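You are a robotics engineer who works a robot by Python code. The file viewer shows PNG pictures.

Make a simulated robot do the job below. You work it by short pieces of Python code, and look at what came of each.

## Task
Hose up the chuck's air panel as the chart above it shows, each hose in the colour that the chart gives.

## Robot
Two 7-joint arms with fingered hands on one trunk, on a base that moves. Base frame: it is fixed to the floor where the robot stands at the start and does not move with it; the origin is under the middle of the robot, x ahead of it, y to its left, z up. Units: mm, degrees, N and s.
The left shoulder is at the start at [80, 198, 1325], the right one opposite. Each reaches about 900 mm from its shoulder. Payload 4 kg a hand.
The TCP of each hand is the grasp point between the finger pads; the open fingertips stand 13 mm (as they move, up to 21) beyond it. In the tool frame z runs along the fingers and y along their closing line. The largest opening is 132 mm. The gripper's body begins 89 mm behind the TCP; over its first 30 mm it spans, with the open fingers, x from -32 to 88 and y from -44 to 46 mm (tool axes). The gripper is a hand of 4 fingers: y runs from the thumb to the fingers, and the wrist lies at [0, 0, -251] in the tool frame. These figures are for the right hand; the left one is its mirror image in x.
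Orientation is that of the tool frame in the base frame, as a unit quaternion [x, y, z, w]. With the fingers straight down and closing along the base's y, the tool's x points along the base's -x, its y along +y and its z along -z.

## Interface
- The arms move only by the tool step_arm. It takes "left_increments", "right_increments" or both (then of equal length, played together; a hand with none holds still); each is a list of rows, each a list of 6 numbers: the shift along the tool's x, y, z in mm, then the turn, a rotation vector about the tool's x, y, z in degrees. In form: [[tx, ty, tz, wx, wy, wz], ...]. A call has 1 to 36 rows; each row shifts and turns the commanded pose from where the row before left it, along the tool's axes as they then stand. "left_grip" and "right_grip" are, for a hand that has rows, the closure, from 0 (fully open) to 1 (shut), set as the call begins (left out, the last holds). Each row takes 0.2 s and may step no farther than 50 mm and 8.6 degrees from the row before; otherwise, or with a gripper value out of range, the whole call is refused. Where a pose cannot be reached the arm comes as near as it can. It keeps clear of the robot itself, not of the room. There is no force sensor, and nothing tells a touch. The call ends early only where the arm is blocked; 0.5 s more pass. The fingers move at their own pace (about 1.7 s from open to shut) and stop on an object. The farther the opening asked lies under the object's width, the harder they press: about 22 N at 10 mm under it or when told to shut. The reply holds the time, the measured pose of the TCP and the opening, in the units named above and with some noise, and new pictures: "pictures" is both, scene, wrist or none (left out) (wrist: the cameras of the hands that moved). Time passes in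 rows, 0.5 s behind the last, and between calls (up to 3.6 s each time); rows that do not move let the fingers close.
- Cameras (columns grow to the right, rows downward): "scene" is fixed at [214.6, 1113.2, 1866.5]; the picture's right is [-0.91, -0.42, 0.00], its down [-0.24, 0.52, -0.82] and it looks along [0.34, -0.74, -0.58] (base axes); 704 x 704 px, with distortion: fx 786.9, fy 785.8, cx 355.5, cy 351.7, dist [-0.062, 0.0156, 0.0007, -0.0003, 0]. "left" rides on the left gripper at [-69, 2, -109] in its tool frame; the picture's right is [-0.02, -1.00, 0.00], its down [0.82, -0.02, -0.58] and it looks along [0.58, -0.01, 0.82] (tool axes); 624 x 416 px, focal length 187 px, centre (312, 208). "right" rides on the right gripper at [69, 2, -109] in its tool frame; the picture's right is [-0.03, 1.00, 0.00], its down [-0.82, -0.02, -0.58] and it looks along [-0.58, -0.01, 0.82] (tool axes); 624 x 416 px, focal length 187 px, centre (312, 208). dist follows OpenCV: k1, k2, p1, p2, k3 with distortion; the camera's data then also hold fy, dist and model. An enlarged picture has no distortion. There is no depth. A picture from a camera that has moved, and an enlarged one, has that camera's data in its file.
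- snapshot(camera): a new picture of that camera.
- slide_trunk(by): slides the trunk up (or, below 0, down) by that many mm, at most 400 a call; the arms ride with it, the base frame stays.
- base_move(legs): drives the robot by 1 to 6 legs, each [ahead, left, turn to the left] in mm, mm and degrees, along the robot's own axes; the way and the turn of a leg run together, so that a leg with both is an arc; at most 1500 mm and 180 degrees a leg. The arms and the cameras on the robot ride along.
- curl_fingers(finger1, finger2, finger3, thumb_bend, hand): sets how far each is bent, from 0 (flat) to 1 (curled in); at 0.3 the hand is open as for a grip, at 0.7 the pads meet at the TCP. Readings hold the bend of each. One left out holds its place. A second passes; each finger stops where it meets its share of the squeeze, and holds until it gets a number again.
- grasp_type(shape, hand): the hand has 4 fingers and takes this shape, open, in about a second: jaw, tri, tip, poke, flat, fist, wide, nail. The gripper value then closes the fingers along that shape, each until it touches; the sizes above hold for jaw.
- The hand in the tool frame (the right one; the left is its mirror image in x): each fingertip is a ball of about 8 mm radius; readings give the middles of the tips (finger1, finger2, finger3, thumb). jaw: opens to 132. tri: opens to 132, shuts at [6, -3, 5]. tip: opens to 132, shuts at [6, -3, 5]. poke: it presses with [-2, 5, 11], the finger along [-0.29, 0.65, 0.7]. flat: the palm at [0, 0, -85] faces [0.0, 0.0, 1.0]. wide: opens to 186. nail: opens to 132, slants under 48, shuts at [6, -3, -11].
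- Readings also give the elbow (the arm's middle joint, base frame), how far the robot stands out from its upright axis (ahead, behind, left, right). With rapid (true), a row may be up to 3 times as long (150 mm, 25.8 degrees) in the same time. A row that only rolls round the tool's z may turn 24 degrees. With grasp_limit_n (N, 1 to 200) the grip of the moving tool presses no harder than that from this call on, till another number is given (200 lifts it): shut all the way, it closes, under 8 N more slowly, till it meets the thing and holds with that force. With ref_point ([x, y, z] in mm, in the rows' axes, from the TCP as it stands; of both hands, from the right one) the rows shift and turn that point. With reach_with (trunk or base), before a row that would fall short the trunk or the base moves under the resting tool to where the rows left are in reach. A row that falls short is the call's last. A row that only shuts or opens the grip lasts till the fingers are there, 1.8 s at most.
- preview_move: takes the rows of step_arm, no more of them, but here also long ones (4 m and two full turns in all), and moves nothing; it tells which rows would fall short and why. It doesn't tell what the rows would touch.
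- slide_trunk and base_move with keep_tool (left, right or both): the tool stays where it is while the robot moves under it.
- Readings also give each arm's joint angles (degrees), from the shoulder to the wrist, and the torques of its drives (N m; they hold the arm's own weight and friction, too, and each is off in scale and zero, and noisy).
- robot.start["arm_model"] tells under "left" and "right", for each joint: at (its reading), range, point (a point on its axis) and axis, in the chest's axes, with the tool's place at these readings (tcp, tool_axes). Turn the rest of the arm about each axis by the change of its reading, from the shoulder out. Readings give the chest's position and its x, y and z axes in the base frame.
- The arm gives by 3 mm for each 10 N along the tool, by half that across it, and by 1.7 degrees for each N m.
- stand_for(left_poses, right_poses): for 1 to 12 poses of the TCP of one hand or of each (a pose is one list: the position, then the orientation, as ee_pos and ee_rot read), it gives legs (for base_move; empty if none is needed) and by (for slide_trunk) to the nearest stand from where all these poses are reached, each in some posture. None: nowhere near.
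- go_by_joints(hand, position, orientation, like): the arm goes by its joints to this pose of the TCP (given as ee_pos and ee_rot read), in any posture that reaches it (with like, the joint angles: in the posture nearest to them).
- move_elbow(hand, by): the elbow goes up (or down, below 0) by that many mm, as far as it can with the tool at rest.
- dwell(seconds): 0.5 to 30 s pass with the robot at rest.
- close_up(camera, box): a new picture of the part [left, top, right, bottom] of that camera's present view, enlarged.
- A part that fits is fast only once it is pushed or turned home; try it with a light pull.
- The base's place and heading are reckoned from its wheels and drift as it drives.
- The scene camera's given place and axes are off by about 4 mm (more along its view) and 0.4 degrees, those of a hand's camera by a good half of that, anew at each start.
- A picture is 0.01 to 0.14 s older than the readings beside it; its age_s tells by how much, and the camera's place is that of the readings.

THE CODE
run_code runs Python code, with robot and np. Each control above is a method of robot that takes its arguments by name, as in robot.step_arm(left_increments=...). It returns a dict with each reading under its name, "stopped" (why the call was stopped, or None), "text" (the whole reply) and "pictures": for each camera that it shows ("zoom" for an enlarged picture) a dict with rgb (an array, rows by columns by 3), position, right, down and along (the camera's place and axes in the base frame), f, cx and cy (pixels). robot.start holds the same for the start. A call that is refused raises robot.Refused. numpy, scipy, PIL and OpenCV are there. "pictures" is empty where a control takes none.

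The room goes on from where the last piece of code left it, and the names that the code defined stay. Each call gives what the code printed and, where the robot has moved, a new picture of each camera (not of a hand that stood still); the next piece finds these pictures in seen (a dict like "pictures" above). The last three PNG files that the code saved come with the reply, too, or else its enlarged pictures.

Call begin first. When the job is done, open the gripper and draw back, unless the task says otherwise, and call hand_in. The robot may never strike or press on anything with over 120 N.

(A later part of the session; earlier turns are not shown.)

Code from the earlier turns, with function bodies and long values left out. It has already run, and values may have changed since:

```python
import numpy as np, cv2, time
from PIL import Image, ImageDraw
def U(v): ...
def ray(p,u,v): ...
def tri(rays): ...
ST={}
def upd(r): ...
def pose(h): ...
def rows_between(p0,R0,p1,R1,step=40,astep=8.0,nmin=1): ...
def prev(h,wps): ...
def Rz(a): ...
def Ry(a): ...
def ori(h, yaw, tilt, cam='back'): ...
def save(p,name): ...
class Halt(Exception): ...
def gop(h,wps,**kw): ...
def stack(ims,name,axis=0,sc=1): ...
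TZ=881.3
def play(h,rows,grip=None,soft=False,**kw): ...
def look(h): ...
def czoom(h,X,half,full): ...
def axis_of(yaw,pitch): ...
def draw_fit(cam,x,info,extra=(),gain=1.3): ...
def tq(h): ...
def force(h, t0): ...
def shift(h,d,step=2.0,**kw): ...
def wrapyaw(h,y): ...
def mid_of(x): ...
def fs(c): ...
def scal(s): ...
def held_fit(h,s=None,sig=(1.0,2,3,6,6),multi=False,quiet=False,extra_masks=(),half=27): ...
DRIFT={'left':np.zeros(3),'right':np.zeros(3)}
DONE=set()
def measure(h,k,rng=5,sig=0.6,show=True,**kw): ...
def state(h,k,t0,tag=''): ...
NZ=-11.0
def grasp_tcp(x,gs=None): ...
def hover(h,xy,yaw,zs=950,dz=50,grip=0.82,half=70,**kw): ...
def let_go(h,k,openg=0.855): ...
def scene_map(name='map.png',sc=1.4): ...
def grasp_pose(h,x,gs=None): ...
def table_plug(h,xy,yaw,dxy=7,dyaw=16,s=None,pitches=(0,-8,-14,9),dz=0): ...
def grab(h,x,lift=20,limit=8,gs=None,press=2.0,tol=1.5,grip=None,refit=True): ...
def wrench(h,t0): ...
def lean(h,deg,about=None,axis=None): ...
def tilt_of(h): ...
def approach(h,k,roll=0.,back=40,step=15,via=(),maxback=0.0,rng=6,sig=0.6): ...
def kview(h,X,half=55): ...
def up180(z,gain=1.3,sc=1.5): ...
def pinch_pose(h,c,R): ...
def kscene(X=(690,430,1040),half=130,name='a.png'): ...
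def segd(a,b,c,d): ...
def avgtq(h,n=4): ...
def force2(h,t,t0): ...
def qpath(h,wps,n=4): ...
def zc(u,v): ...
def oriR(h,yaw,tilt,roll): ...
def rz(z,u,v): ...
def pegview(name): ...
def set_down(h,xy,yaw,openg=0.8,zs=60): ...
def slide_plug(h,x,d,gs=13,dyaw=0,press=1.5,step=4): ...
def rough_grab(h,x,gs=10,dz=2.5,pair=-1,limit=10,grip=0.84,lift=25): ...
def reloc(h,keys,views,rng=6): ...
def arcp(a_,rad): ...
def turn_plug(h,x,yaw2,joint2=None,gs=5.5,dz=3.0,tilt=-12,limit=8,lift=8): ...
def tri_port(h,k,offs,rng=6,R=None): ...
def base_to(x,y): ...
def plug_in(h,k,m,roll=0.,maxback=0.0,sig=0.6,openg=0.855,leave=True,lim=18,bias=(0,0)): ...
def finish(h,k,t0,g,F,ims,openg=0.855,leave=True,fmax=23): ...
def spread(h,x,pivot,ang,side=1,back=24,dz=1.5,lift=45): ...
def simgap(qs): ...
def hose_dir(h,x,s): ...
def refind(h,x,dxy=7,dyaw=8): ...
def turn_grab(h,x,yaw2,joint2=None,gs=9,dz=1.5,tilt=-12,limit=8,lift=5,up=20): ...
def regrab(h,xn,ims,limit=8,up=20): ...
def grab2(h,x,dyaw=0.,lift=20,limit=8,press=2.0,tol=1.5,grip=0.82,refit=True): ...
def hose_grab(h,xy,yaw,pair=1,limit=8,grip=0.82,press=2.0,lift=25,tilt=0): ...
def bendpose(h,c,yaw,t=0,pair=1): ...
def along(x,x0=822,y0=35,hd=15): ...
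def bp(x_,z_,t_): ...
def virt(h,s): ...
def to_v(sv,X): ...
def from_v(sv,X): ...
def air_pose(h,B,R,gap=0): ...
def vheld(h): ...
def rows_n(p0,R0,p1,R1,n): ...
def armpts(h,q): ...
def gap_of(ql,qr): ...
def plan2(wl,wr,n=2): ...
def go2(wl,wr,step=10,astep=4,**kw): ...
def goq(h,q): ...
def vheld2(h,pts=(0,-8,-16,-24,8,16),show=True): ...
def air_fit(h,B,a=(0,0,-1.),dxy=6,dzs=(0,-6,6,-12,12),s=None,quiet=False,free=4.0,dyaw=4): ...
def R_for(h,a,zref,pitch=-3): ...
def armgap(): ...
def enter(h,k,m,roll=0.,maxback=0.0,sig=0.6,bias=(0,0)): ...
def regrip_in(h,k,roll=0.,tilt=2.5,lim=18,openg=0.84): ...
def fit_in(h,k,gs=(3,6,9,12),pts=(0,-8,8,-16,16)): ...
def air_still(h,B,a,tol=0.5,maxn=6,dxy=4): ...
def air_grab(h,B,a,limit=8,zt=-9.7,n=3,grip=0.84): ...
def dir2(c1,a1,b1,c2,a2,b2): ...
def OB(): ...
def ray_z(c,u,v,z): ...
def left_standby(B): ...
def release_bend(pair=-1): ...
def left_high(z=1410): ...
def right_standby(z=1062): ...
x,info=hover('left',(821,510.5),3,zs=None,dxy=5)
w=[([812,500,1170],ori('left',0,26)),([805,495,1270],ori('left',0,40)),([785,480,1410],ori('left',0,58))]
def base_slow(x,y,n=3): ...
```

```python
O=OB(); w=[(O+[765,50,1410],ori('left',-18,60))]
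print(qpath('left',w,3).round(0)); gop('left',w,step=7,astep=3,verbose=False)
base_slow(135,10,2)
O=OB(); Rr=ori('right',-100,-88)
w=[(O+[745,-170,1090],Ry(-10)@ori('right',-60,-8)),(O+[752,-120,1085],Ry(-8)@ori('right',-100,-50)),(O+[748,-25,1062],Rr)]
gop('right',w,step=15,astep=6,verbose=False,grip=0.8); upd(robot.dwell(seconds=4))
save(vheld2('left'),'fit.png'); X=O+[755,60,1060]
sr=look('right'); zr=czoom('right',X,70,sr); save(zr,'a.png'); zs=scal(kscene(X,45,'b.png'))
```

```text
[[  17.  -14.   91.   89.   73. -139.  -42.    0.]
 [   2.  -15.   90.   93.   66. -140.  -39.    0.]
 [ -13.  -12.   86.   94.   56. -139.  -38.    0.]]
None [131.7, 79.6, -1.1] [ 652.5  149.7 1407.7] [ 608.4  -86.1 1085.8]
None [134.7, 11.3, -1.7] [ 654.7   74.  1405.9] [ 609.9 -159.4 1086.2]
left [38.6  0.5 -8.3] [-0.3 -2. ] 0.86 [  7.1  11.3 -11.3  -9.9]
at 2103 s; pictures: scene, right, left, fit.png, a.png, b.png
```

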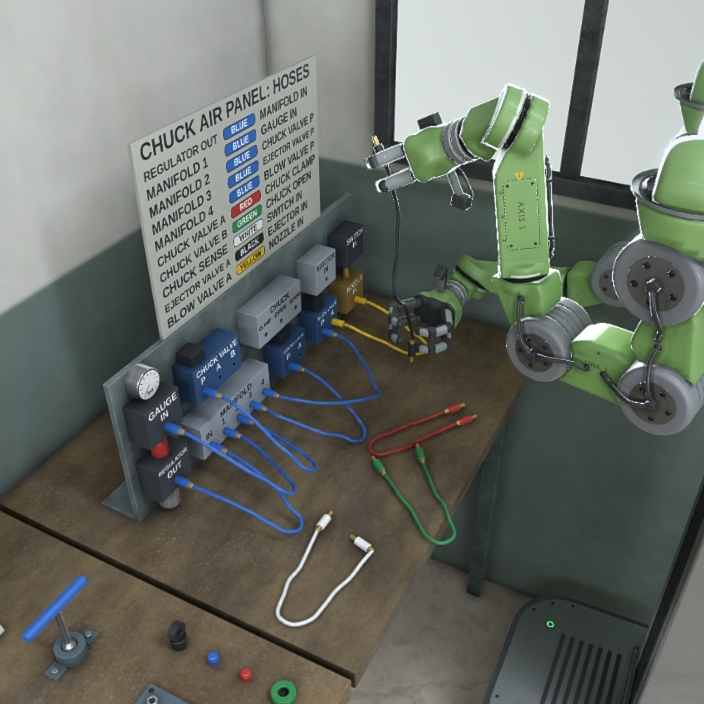

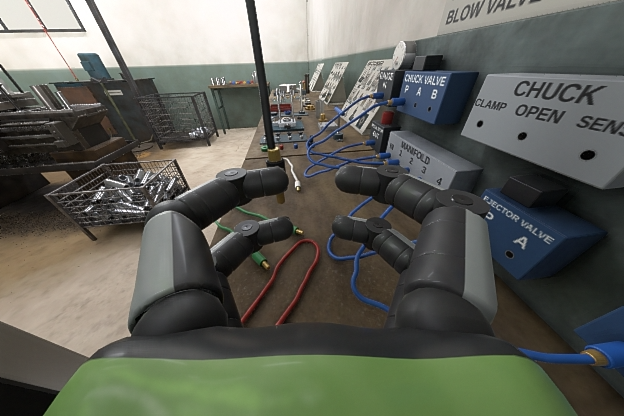

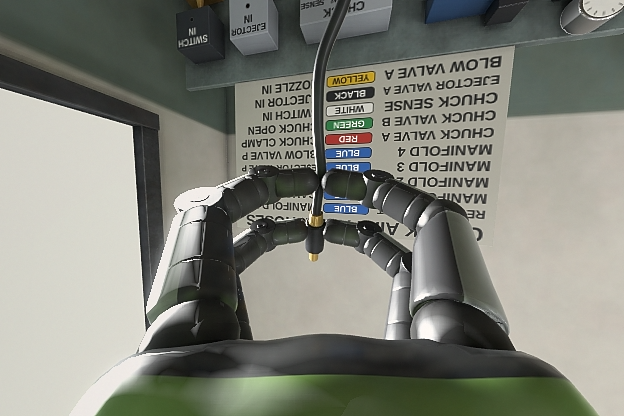

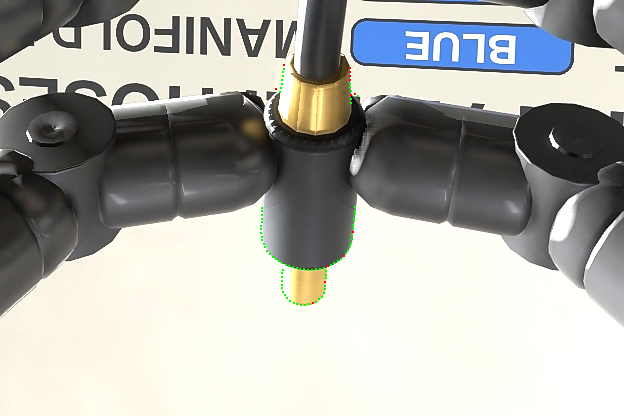

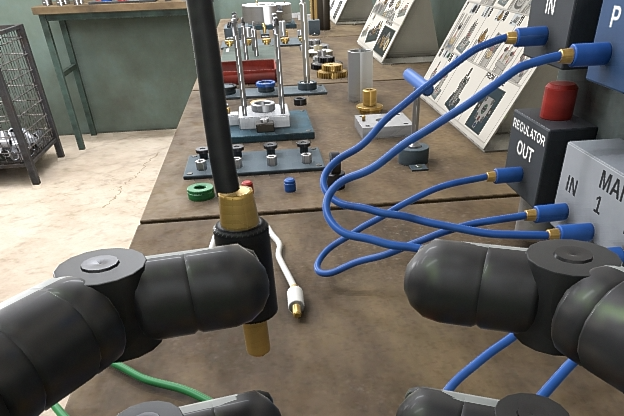

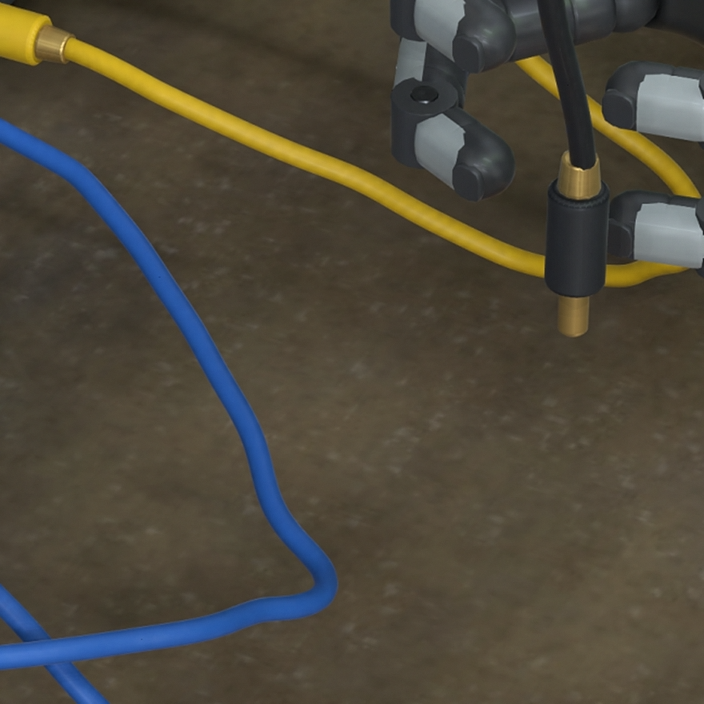

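```python
hd=dir2(zr,(228,192),(213,110),zs,(583,163),(570,95)); Rr=pose('right')[1]; print('hose',hd,Rr.T@hd)
T,r1=tri([ray(zr,258,350),ray(zs,572,331)]); print(T,r1); B=T+[0,0,14]; a=np.array([0,0,-1.])
gop('right',[(air_pose('right',B,Rr,42),Rr)],step=6,astep=5,verbose=False); upd(robot.dwell(seconds=2))
B,a,info,im=air_fit('right',B,a,dxy=8,free=3); save(im,'fit.png')
sr=look('right'); zr=czoom('right',B+[0,0,30],45,sr); save(zr,'a.png'); zs=scal(kscene(B+[0,0,35],30,'b.png'))
```

```text
hose [ 0.05 -0.47 -0.88] [-0.9   0.13 -0.42]
[ 611.57   38.11 1037.38] [1.41 1.41]
hanging [ 611.9   39.1 1050.5] tool [-40.3   0.8  31.6] ang [ 0.1 -1.4] good 0.73
at 2107 s; pictures: scene, right, fit.png, a.png, b.png
```

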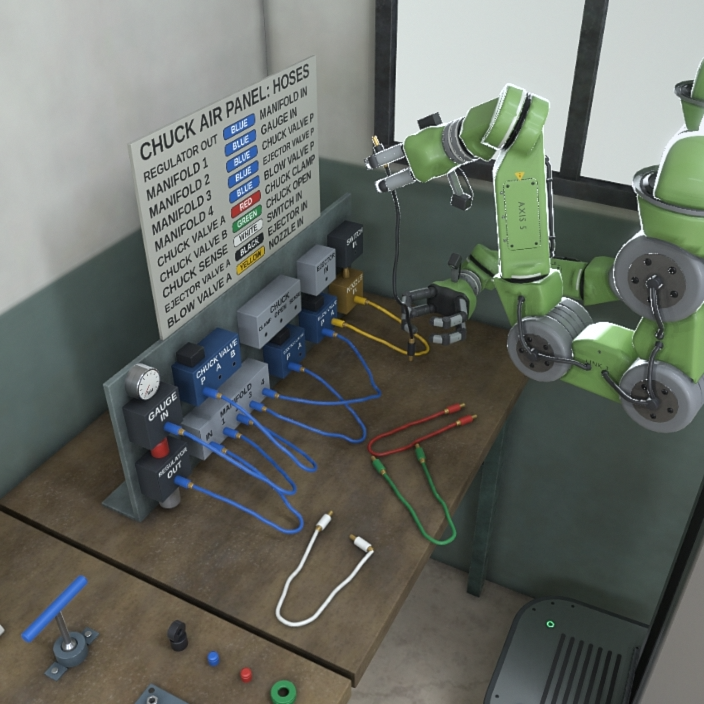

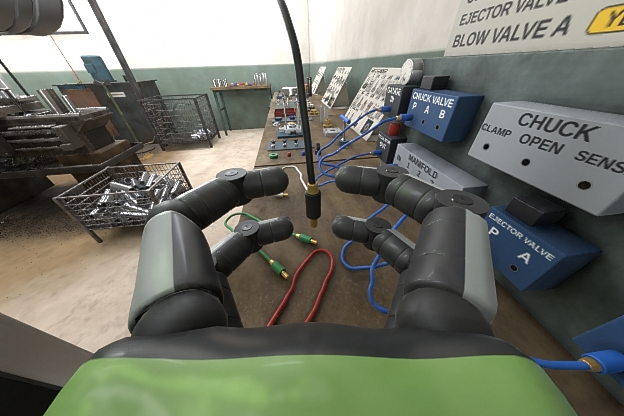

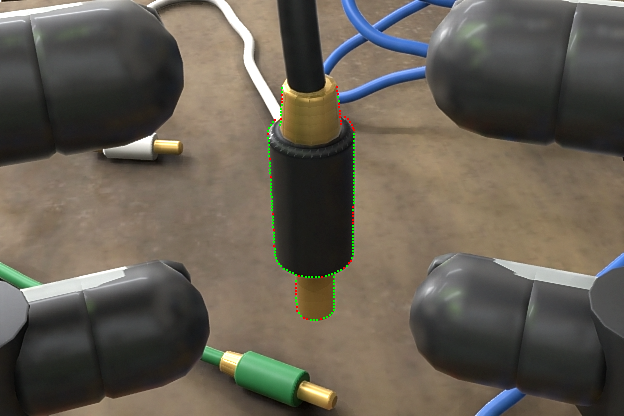

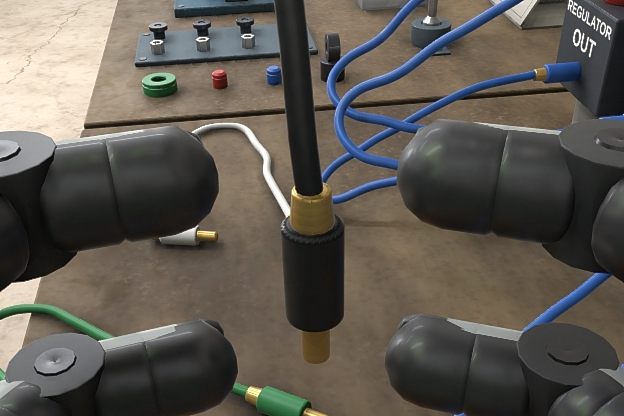

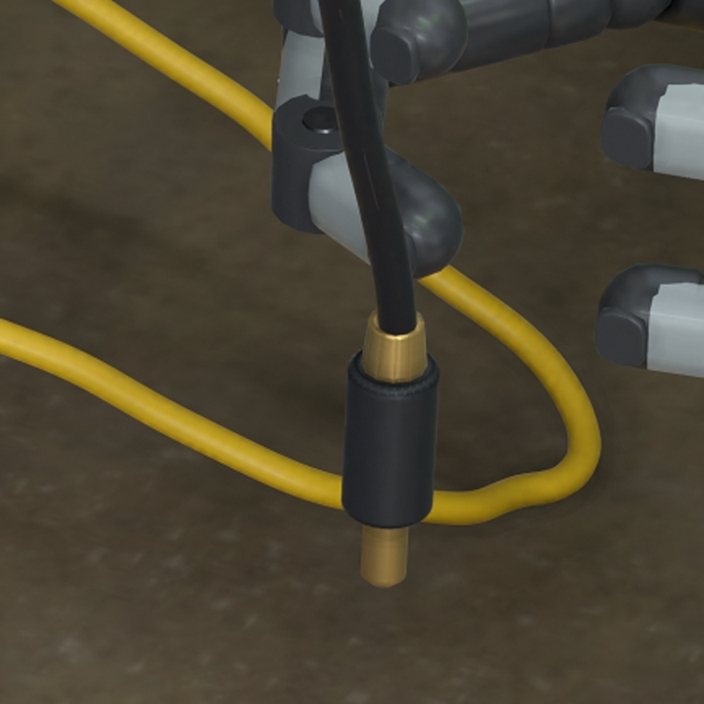

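```python
hd=dir2(zr,(309,190),(302,110),zs,(398,325),(387,240)); print(hd,Rr.T@hd)
Rr2=R_for('right',U(np.array([0.02,0,-1.])),Rr[:,2],-7)
gop('right',[(air_pose('right',B,Rr2,18),Rr2)],step=6,astep=5,verbose=False)
B,a,im=air_still('right',B,a); air_grab('right',B,a,zt=-10.3)
```

```text
[ 0.   -0.33 -0.94] [-0.96  0.06 -0.29]
still? [ 610.7   37.6 1051.2] [0.17 0.34 0.41] tool [-38.6  -0.    7.2]
still? [ 610.6   36.8 1051.7] [0.4  0.41 0.22] tool [-37.6  -1.1  -9.9]
still? [ 611.4   37.1 1051.3] [0.04 0.11 0.12] tool [-38.   -0.4  -8.2]
held: shoulder [-37.86  -0.84 -11.59] yaw 0.4 pitch -2.5 good 0.68 tips [  6.8  11.  -13.2  -9.1]
at 2117 s; pictures: scene, right, fit.png
```

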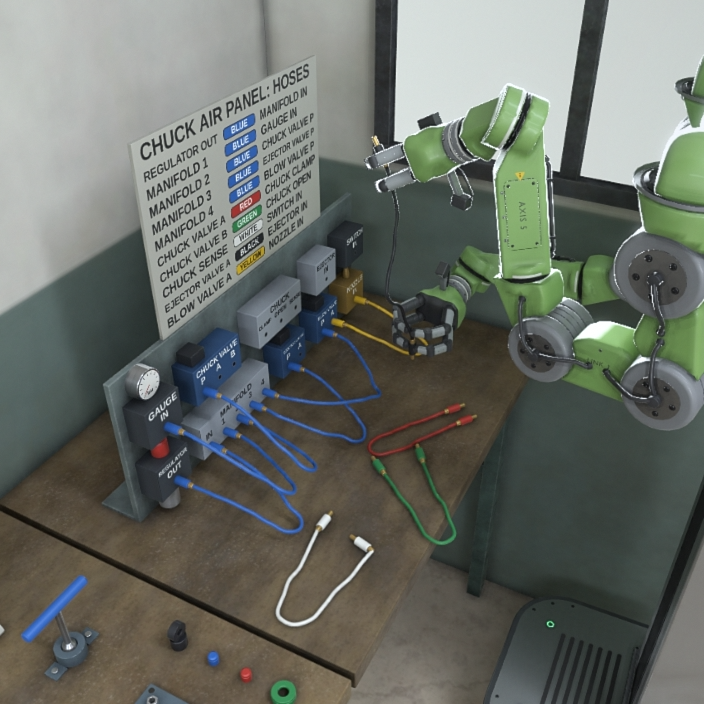

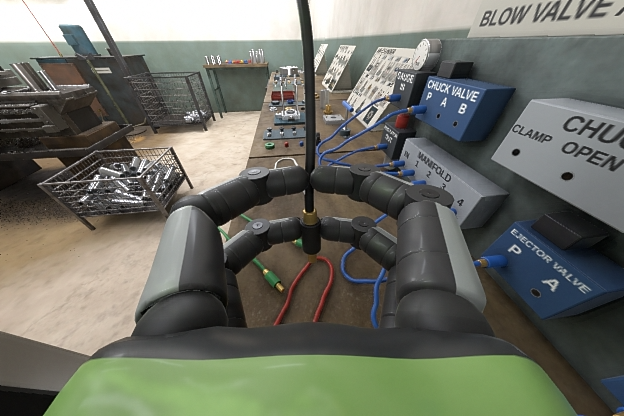

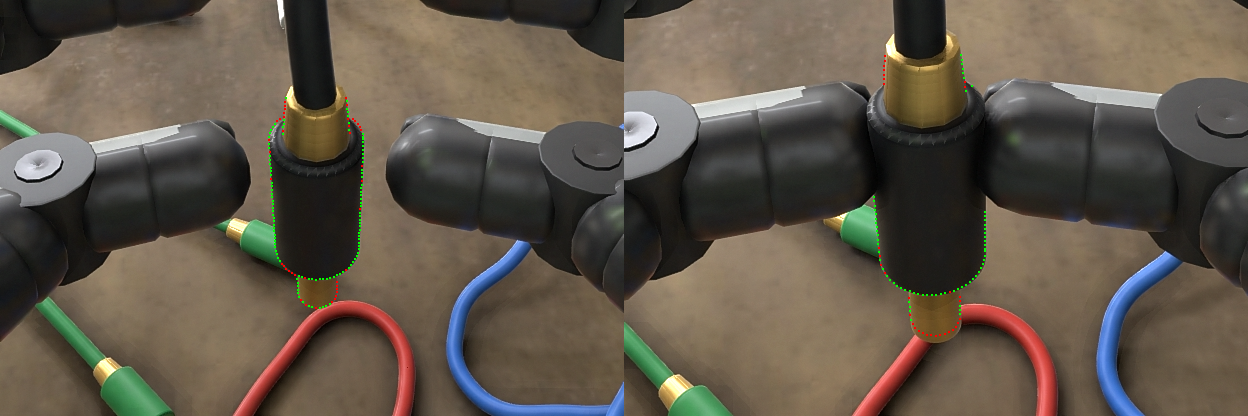

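```python
O=OB()
wl=[(O+[775,40,1290],ori('left',-8,42)),(O+[778,20,1160],ori('left',0,20)),(O+[775,-10,1030],ori('left',0,3))]
wr=[(O+[745,-60,1080],ori('right',-80,-45)),(O+[762,-170,1060],ori('right',-35,0)),(O+[772,-215,1050],ori('right',0,5))]
for a_,b_ in zip(wl,wr): go2([a_],[b_],step=12,astep=5)
base_to(250,-10)
held_fit('right'); held_fit('left'); print(armgap())
m=approach('left','EVA',roll=14,back=10,step=8,via=[([780,0,990],oriR('left',0,0,12))],rng=10,sig=3); print(armgap(),ST['left_joint angles'])
kscene(np.array([790,-40,1000.]),110,'a.png')
```

```text
off [ 0.3 -0.3  1.1] [-0.4  0.8 -2.1]
off [ 0.5 -0.8  0.5] [ 0.3 -0.6  2.9]
off [-0.7 -1.9 -1.5] [ 0.1 -1.1  1.8]
None [250.8, -12.6, -1.4] [ 776.3   -4.4 1027.1] [ 774.6 -209.9 1047.8]
held: shoulder [-37.58  -0.8  -11.75] yaw 1.6 pitch 1.2 good 0.68 tips [  6.8  11.  -13.2  -9.1]
held: shoulder [38.94  0.49 -7.99] yaw -0.6 pitch -1.5 good 0.82 tips [  7.1  11.3 -11.3  -9.9]
(np.float64(205.08004780282158),)
held: shoulder [39.14  0.45 -7.97] yaw -0.6 pitch -0.8 good 0.73 tips [  7.1  12.2 -12.1  -9.9]
EVA gap 22.6 left -1.42 up -1.77 yaw -0.2 pitch 0.7 seen [('EVA', np.float64(1.0), np.float64(4.01))] shift [-2.49 -0.84  0.92]
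(np.float64(154.49853639873405),) [-27.6, 9.7, 48.2, 37.9, 30.2, -124.7, -21.4]
at 2134 s; pictures: scene, right, left, fit.png, a.png
```

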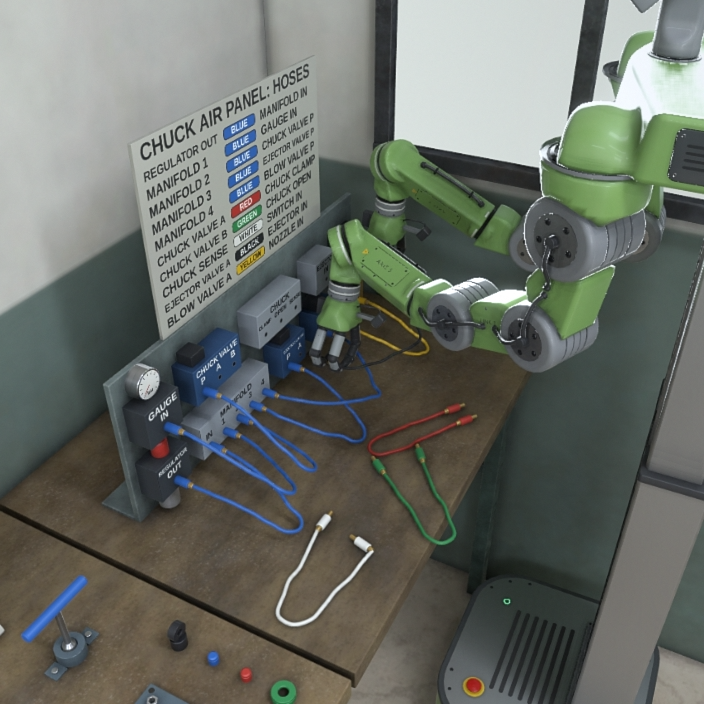

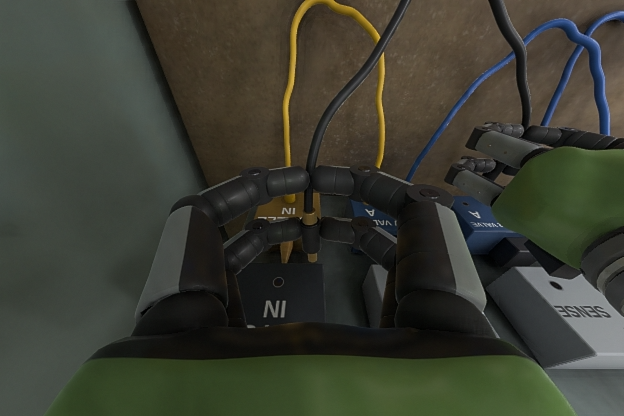

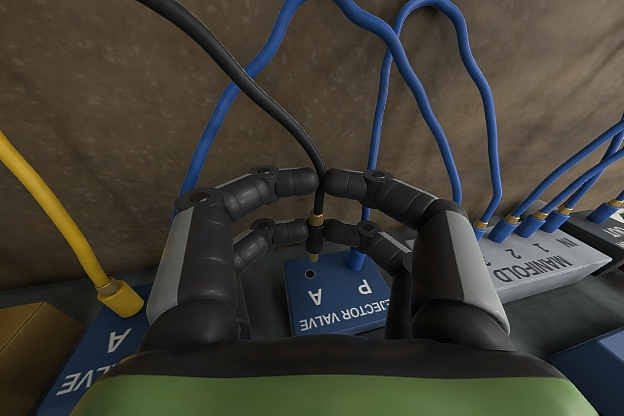

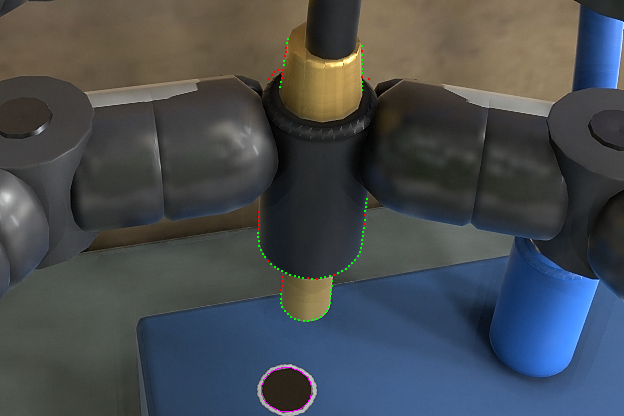

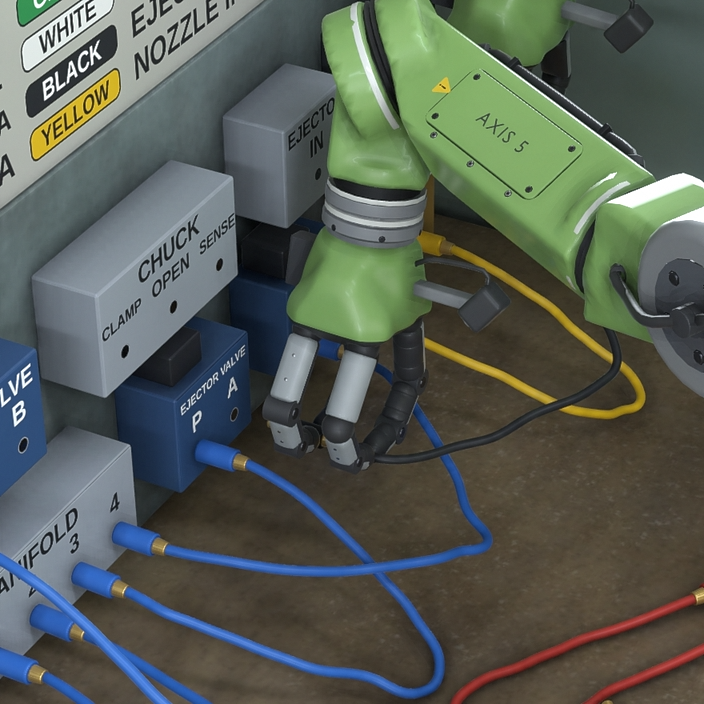

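```python
for h in DRIFT: DRIFT[h]=DRIFT[h]+[-2.2,-0.8,0.4]
shift('right',[15,0,-10],step=6)
m=measure('left','EVA')
plug_in('left','EVA',m,roll=14,openg=0.86); print(DONE); held_fit('right');
```

```text
held: shoulder [39.3   0.46 -7.82] yaw -0.6 pitch -0.8 good 0.73 tips [  7.1  12.2 -12.1  -9.9]
EVA gap 22.6 left -2.04 up -1.99 yaw -0.1 pitch 0.7 seen [('EVA', np.float64(1.0), np.float64(3.96))] shift [-0.15 -0.51  0.06]
held: shoulder [39.43  0.46 -7.71] yaw -0.6 pitch -0.8 good 0.77 tips [  7.1  12.2 -12.1  -9.9]
EVA gap 9.7 left -1.31 up 1.69 yaw 0.0 pitch 0.2 seen [('EVA', np.float64(1.0), np.float64(3.92))] shift [ 0.59 -1.31  0.92]
held: shoulder [39.52  0.44 -7.51] yaw -0.5 pitch -1.0 good 0.76 tips [  7.1  12.2 -12.1  -9.9]
EVA gap 7.3 left 0.64 up -0.32 yaw 0.0 pitch 0.0 seen [('EVA', np.float64(0.81), np.float64(3.96))] shift [-0.15 -1.04 -0.42]
entered to face 7.2 in hand [38.5  0.4 -6.7] pitch -5.9 F [ 5.   0.1 -0.3] good 0.75
in to face 3.7 in hand [38.5  0.2 -7. ] pitch -4.8 F [ 5.8 -0.1  0.5] good 0.61
push to face 2.9 in hand [38.2  0.3 -7.1] pitch -4.8 F [ 7.9 -0.3  1.8] good 0.57
push to face -1.2 in hand [37.9  0.3 -7.4] pitch -4.6 F [10.1 -0.6  1.8] good 0.62
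push to face -1.3 in hand [37.6  0.2 -7.5] pitch -5.0 F [10.  -0.5  1.6] good 0.66
push to face -1.5 in hand [37.4  0.2 -7.6] pitch -5.4 F [14.9 -0.5  1.2] good 0.67
ease to face -0.7 in hand [37.4  0.4 -7.7] pitch -6.7 F [-0.1 -1.1  3.4] good 0.67
pull to face -0.2 in hand [37.2  0.6 -7.6] pitch -7.2 F [-5.2 -1.1  4.6] good 0.67
rest to face -0.4 in hand [37.3  0.3 -7.7] pitch -7.0 F [-0.4 -0.2  0.8] good 0.67
seated EVA [ 1.  -0.6 -0.   0.8 -2.8] 0.6
{'MIN', 'M1', 'GAUGE', 'BVP', 'CVP', 'M3', 'M4', 'M2', 'BVA', 'REG', 'NOZ', 'EVA', 'EVP'}
held: shoulder [-37.11  -0.78 -11.66] yaw 1.6 pitch -0.4 good 0.73 tips [  6.8  11.  -13.2  -8.5]
at 2151 s; pictures: scene, right, left, fit.png
```

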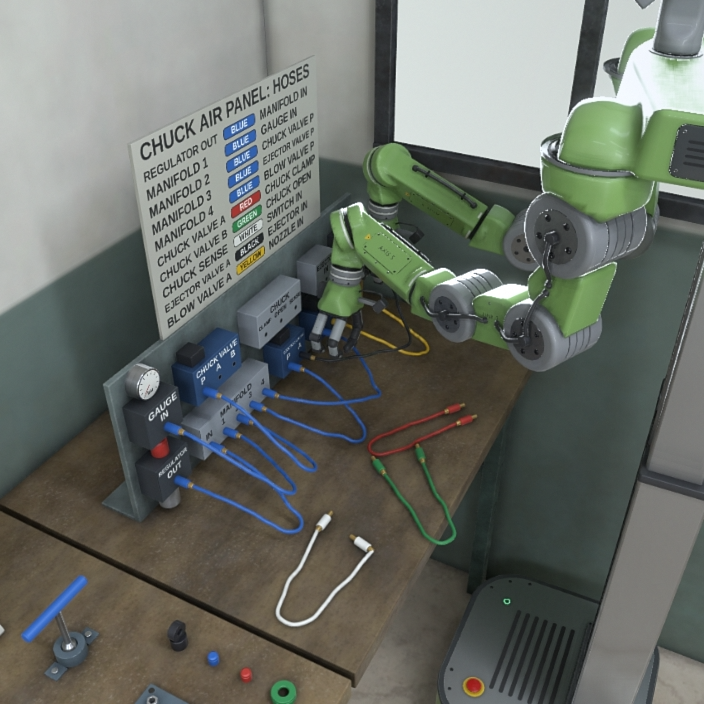

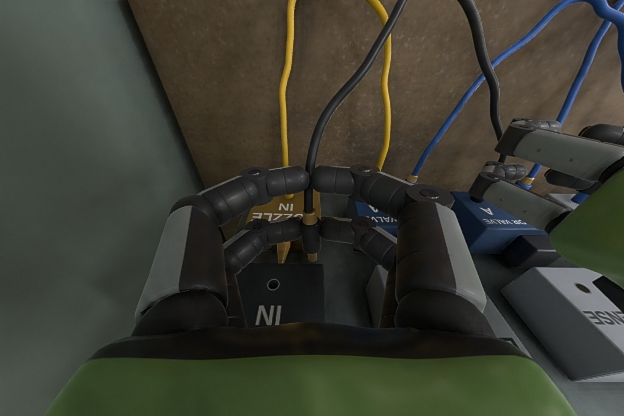

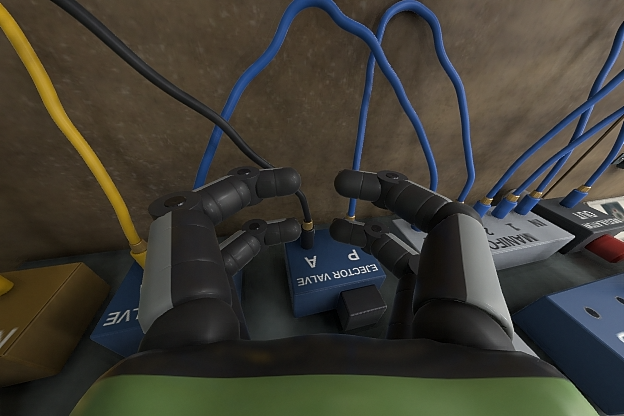

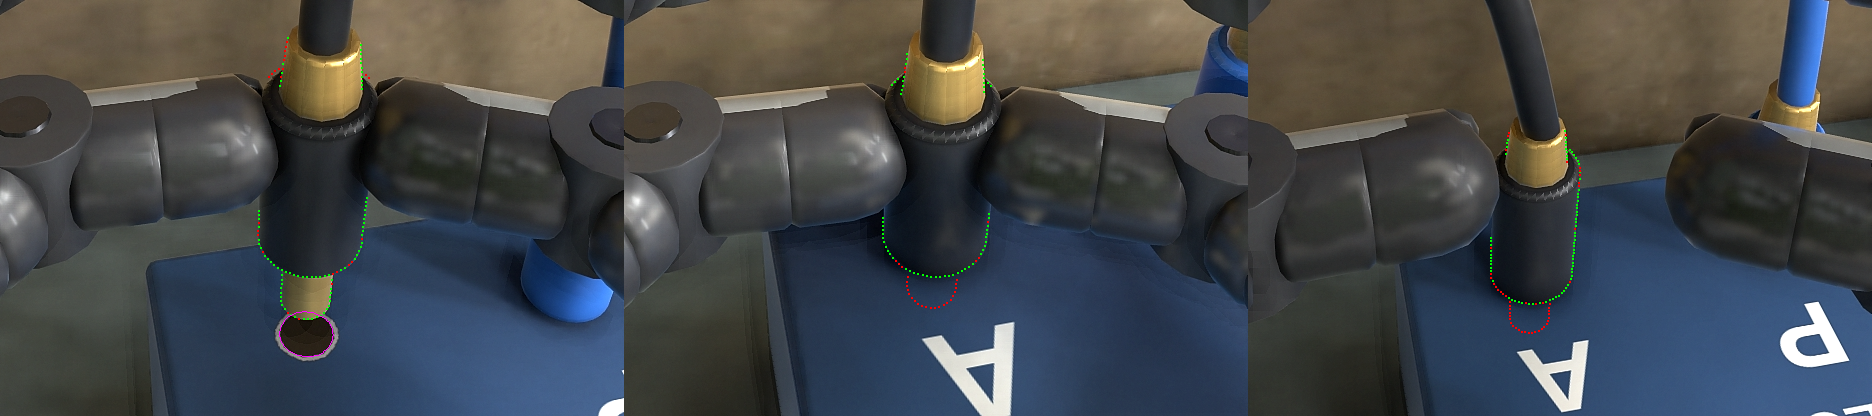

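```python
gop('left',[([780,10,1050],oriR('left',0,6,6)),([760,130,1140],ori('left',0,18))],step=15,astep=5,verbose=False,grip=0.82)
m=approach('right','EJ',roll=0,back=15,step=8,rng=8); print(armgap(),ST['right_joint angles'])
plug_in('right','EJ',m,roll=0,openg=0.86,bias=(0,-0.8)); print(DONE)
```

```text
held: shoulder [-36.73  -0.76 -11.91] yaw 1.6 pitch -1.1 good 0.8 tips [  6.8  11.  -13.2  -8.5]
EJ gap 21.6 left 0.84 up -0.26 yaw -0.1 pitch -0.9 seen [('EJ', np.float64(1.0), np.float64(3.95))] shift [ 0.17 -0.94  1.89]
(np.float64(240.06960922764947),) [-13.9, -1.8, 70.7, 43.1, 57.9, -145.7, -14.8]
held: shoulder [-36.59  -0.76 -12.04] yaw 1.5 pitch -0.5 good 0.7 tips [  6.8  11.  -13.2  -8.5]
EJ gap 9.6 left -0.89 up -0.78 yaw -0.2 pitch 0.8 seen [('EJ', np.float64(1.0), np.float64(3.96))] shift [0.01 0.05 0.55]
entered to face 8.5 in hand [-36.2  -0.8 -11.6] pitch -5.2 F [3.4 0.2 0.8] good 0.65
in to face 4.1 in hand [-36.5  -0.5 -11.4] pitch -4.5 F [ 4.7 -0.3  1.1] good 0.61
push to face 1.9 in hand [-36.7  -0.7 -11.5] pitch -3.0 F [7.9 0.2 0.9] good 0.65
push to face -1.1 in hand [-36.7  -0.7 -11.5] pitch -3.0 F [ 6.9 -0.3  1.7] good 0.65
push to face -2.7 in hand [-36.3  -0.5 -11.6] pitch -3.5 F [10.2 -0.8  1.1] good 0.64
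push to face -2.8 in hand [-36.   -0.5 -11.7] pitch -3.8 F [13.4 -1.5  0.6] good 0.67
ease to face -1.7 in hand [-36.1  -0.3 -12. ] pitch -4.3 F [ 2.4 -1.6  1.3] good 0.65
pull to face -1.3 in hand [-36.2  -0.2 -12.1] pitch -4.9 F [-1.3 -1.   1.8] good 0.65
pull to face -1.1 in hand [-36.3  -0.2 -12. ] pitch -6.0 F [-4.5 -0.5  1.1] good 0.65
rest to face -0.6 in hand [-36.   -0.1 -11.8] pitch -5.8 F [-0.2 -0.3  1.6] good 0.53
seated EJ [ 0.7 -1.3 -0.   0.2 -2.9] 0.52
{'MIN', 'M1', 'GAUGE', 'BVP', 'CVP', 'M3', 'M4', 'M2', 'BVA', 'REG', 'NOZ', 'EJ', 'EVA', 'EVP'}
at 2174 s; pictures: scene, right, left, fit.png
```

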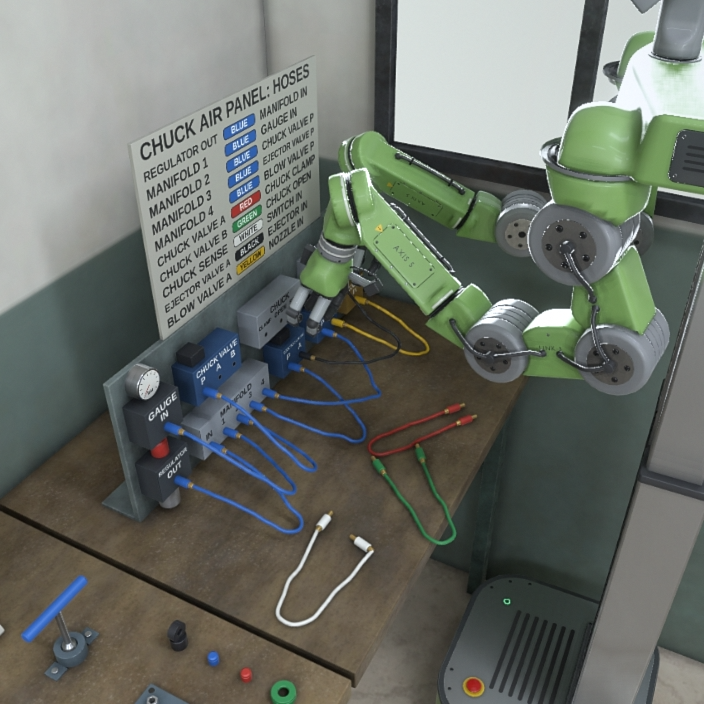

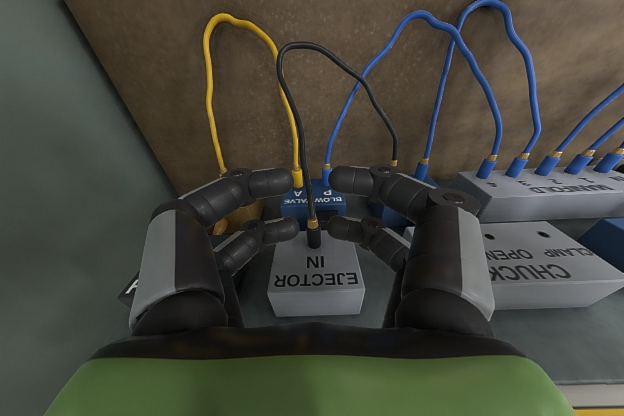

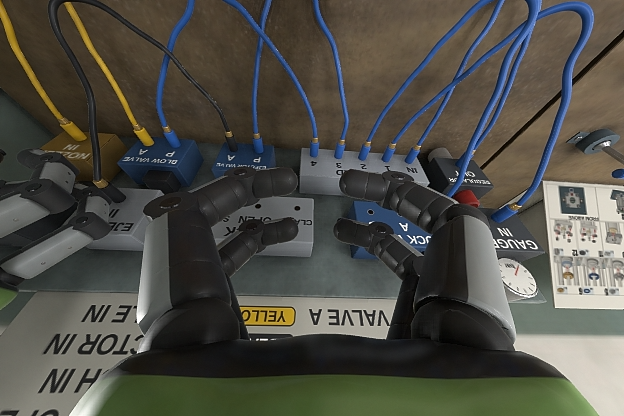

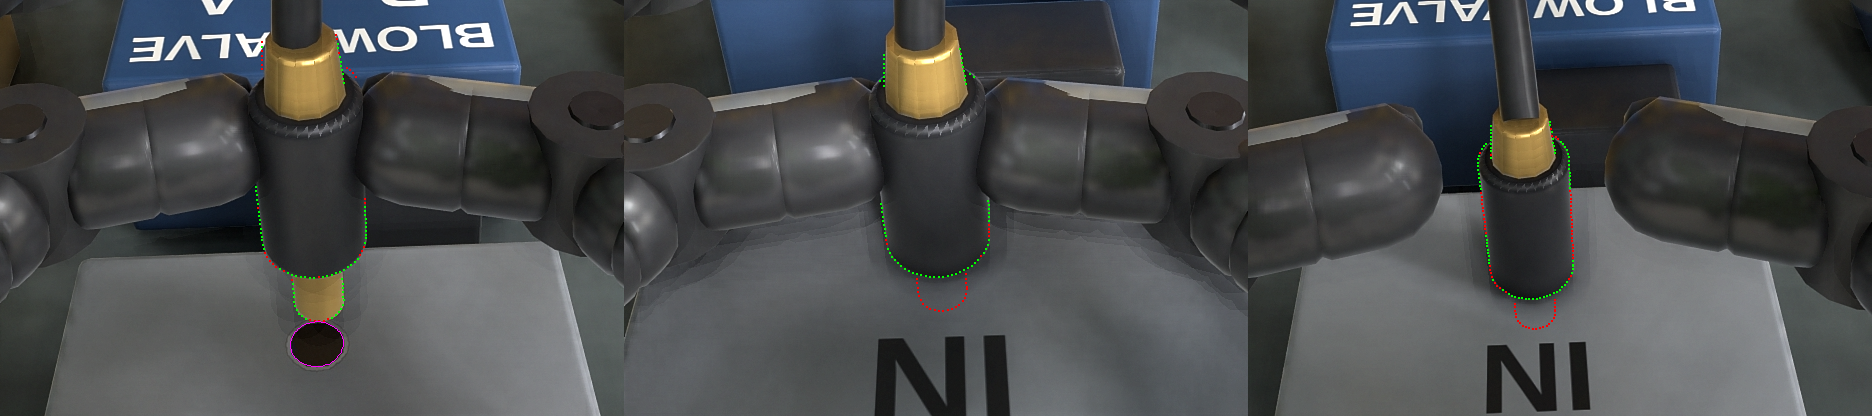

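```python
gop('right',[([765,-130,1130],ori('right',0,12))],step=15,astep=5,verbose=False,grip=0.82)
base_to(125,-10)
w=[([570,-70,1020],ori('right',-60,0)),([562,-22,945],ori('right',-122,0))]
print(qpath('right',w,2).round(0)); print(prev('right',w)[:150])
gop('left',[(OB()+[765,230,1140],ori('left',0,18))],step=15,verbose=False)
gop('right',w,step=15,astep=6,verbose=False); print(armgap())
x,info=hover('right',(545,-48),-122,zs=None)
```

```text
None [119.3, -5.1, -1.2] [ 628.8  131.3 1141.5] [ 630.5 -128.9 1129.8]
[[ -18.  -22.   85.   51.   52. -141.   11.    0.]
 [ -22.  -24.   85.   44.   49. -134.   40.    0.]
 [ -25.  -23.   82.   40.   43. -124.   68.    0.]
 [ -28.  -20.   79.   34.   38. -114.   97.    0.]]
every row is in reach
right fingertips at the last pose, as now bent (base frame): [[592.0, -17.0, 954.0], [572.0, -47.0, 954.0], [539.0, -26.0, 954.0
(np.float64(267.90000409993905),)
plug [ 538.8   -55.28  886.86 -127.3    -6.88] good 0.71
at 2185 s; pictures: scene, right, left, map.png
```

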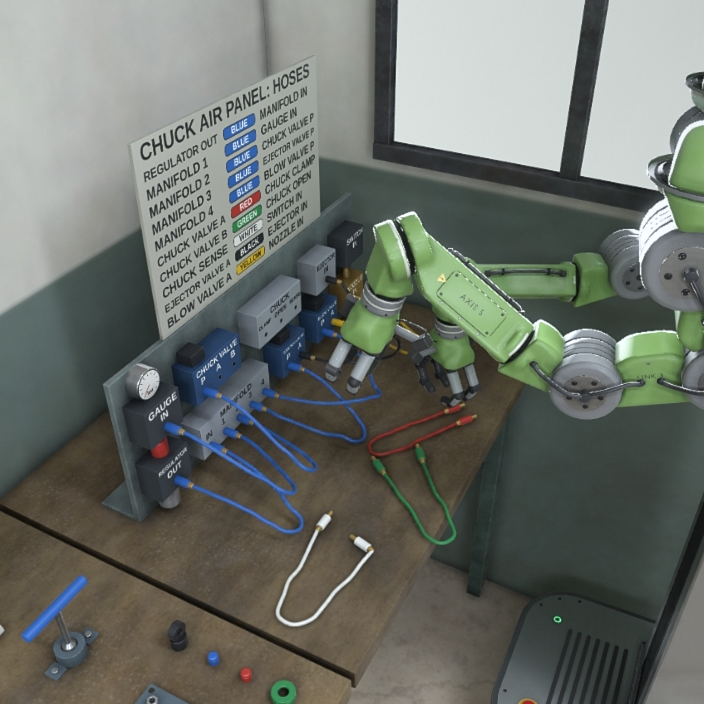

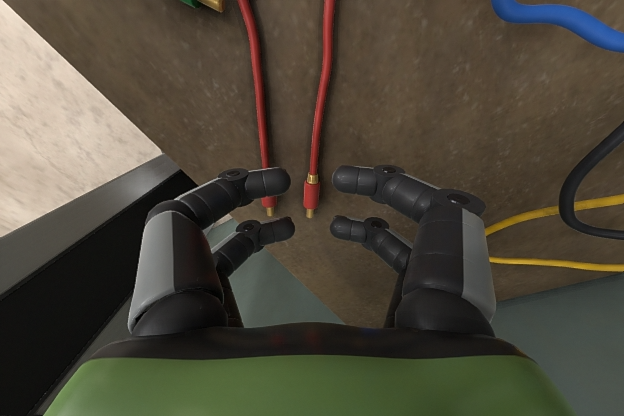

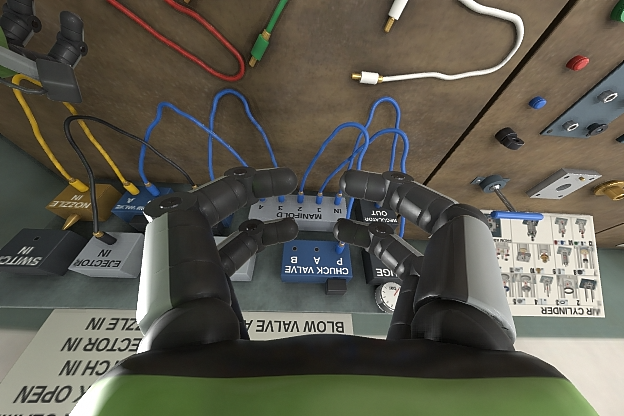

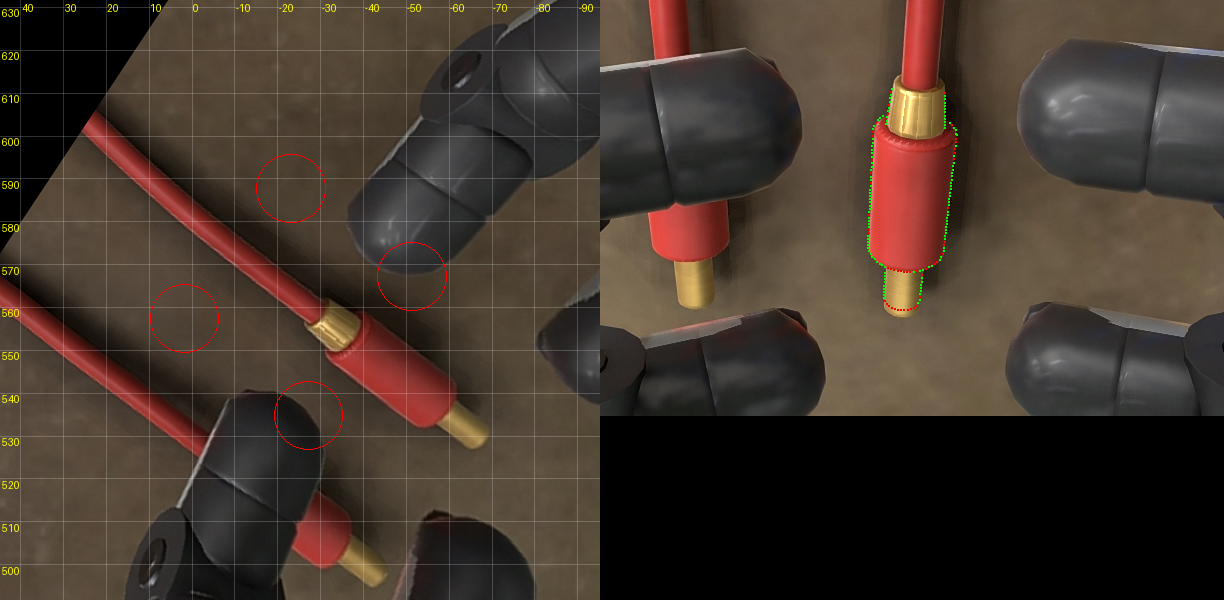

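```python
def spread2(h,x,pivot,ang,side=1,back=22,dz=1.5,lift=45):
    c=x[:3]-back*axis_of(x[3],0); c[2]=TZ+7.3+dz-NZ*-1*0; yw=x[3]+90*side; R=ori(h,yw,0); p=c-R@np.array([0,0,NZ])
    gop(h,[(p+[0,0,lift],R)],step=12,astep=7,verbose=False,grip=1.0,grasp_limit_n=5); s=look(h); t0=tq(h)
    play(h,rows_between(s['p'],s['R'],p+[0,0,18],R,8,3)+[[0]*6]+rows_between(p+[0,0,18],R,p,R,3)); F=force(h,t0); print('down',(pose(h)[0]-p).round(1),F.round(1))
    i0=Image.fromarray(czoom(h,c,50,look(h))['rgb'])
    if F[2]<-4: shift(h,[0,0,20],step=5); i0.save('fit.png'); raise Halt('landed on something')
    P=np.r_[pivot,p[2]]; w=[(P+Rz(t)@(p-P),ori(h,yw+t,0)) for t in np.linspace(0,ang,4)[1:]]
    gop(h,w,step=5,astep=3,verbose=False); i1=Image.fromarray(czoom(h,P+Rz(ang)@(c-P),50,look(h))['rgb'])
    shift(h,[0,0,lift],step=6); stack([i0,i1],'fit.png',1)
    return (P+Rz(ang)@(mid_of(x)-P))[:2],x[3]+ang
x=np.array([538.3,-56.0,888.3,-127.3,0])
xy,yw=spread2('right',x,(640,105),19); print(xy,yw)
gop('right',[(OB()+[745,-230,1060],ori('right',-20,3))],step=18,astep=6,verbose=False,grip=0.8)
s=scene_map('map.png')
```

```text
down [ 0.4 -0.7  0.3] [ 0.7  0.1 -0. ]
[600.34 -68.  ] -108.3
at 2199 s; pictures: scene, right, fit.png, map.png
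```

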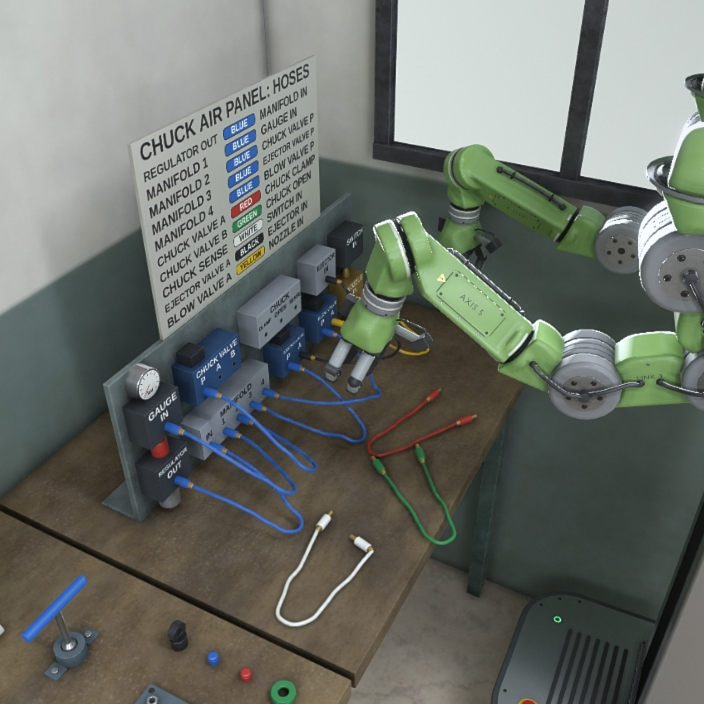

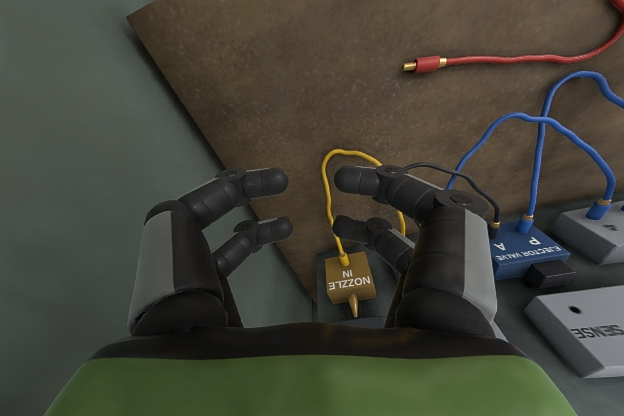

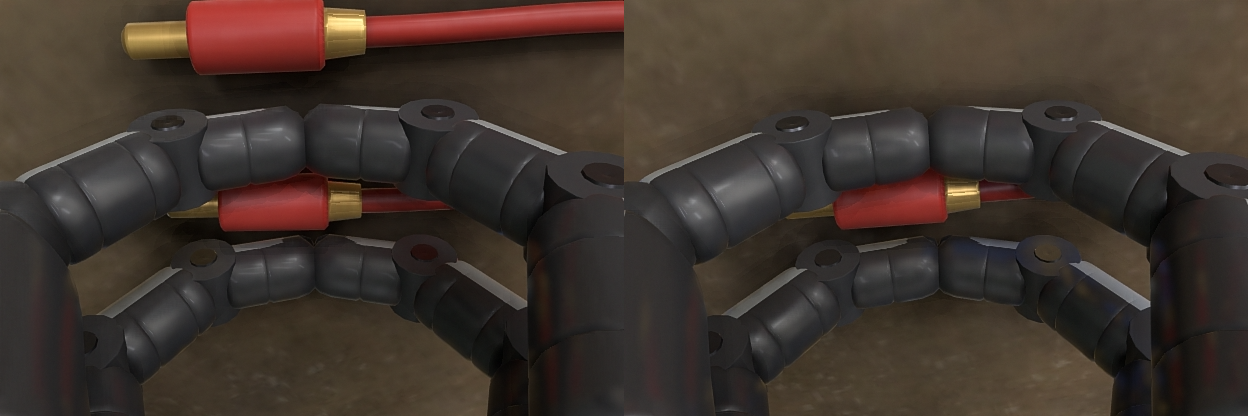

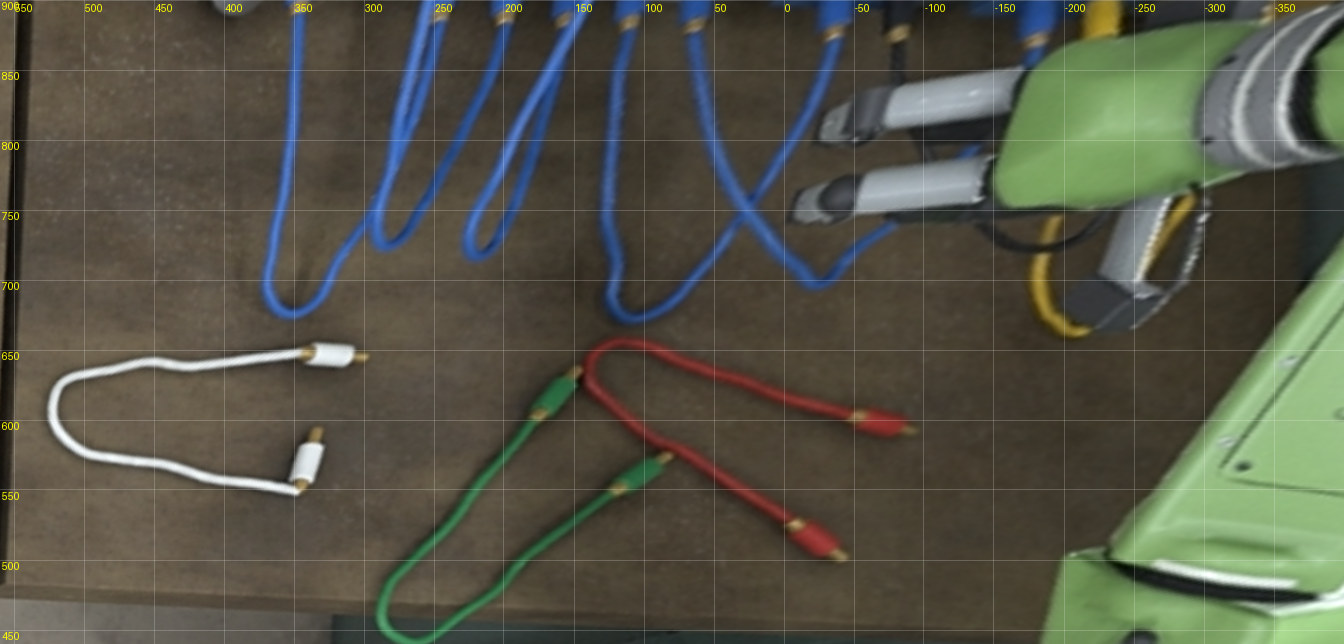

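```python
gop('right',[([600,-285,1060],ori('right',-20,3))],step=15,verbose=False)
w=[([600,120,1060],ori('left',-30,5)),([595,10,1000],ori('left',-75,0)),([603,-45,935],ori('left',-103,0))]
print(qpath('left',w,1).round(0),wrapyaw('left',-103))
gop('left',w,step=15,astep=6,verbose=False,grip=0.82); print(armgap())
s=look('left'); x,info,z=table_plug('left',(598,-70),-103,dxy=9,s=s); print(x,info['good'],hose_dir('left',x,s)); save(draw_fit(z,x,info),'a.png')
if info['good']>0.5 and abs(hose_dir('left',x,s)[0])<16: grab2('left',x,dyaw=0,grip=0.83)
```

```text
[[  -7.  -26.   83.   59.   60. -145.  -53.    0.]
 [ -23.  -11.   64.   57.   55. -141.  -86.    0.]
 [ -29.    1.   46.   54.   44. -126. -118.    0.]] -103
(np.float64(240.36131177969034),)
[ 593.7   -80.84  888.06 -105.38   -0.03] 0.78 (np.float64(0.0), np.float64(5.8028764724731445), np.float64(37.58292579650879))
refit [ 593.13  -83.1   888.39 -105.19   -3.2 ] 0.8
down [ 0.79  1.23 -0.84] F [ 0.9  0.3 -3.3]
held: shoulder [ 37.09   1.3  -11.12] yaw -1.5 pitch 0.6 good 0.83 tips [  8.1  13.9 -12.   -9.5]
held: shoulder [37.96  1.58 -9.72] yaw -1.3 pitch -1.9 good 0.73 tips [  8.1  13.9 -12.   -9.5]
at 2213 s; pictures: scene, right, left, a.png, fit.png
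```

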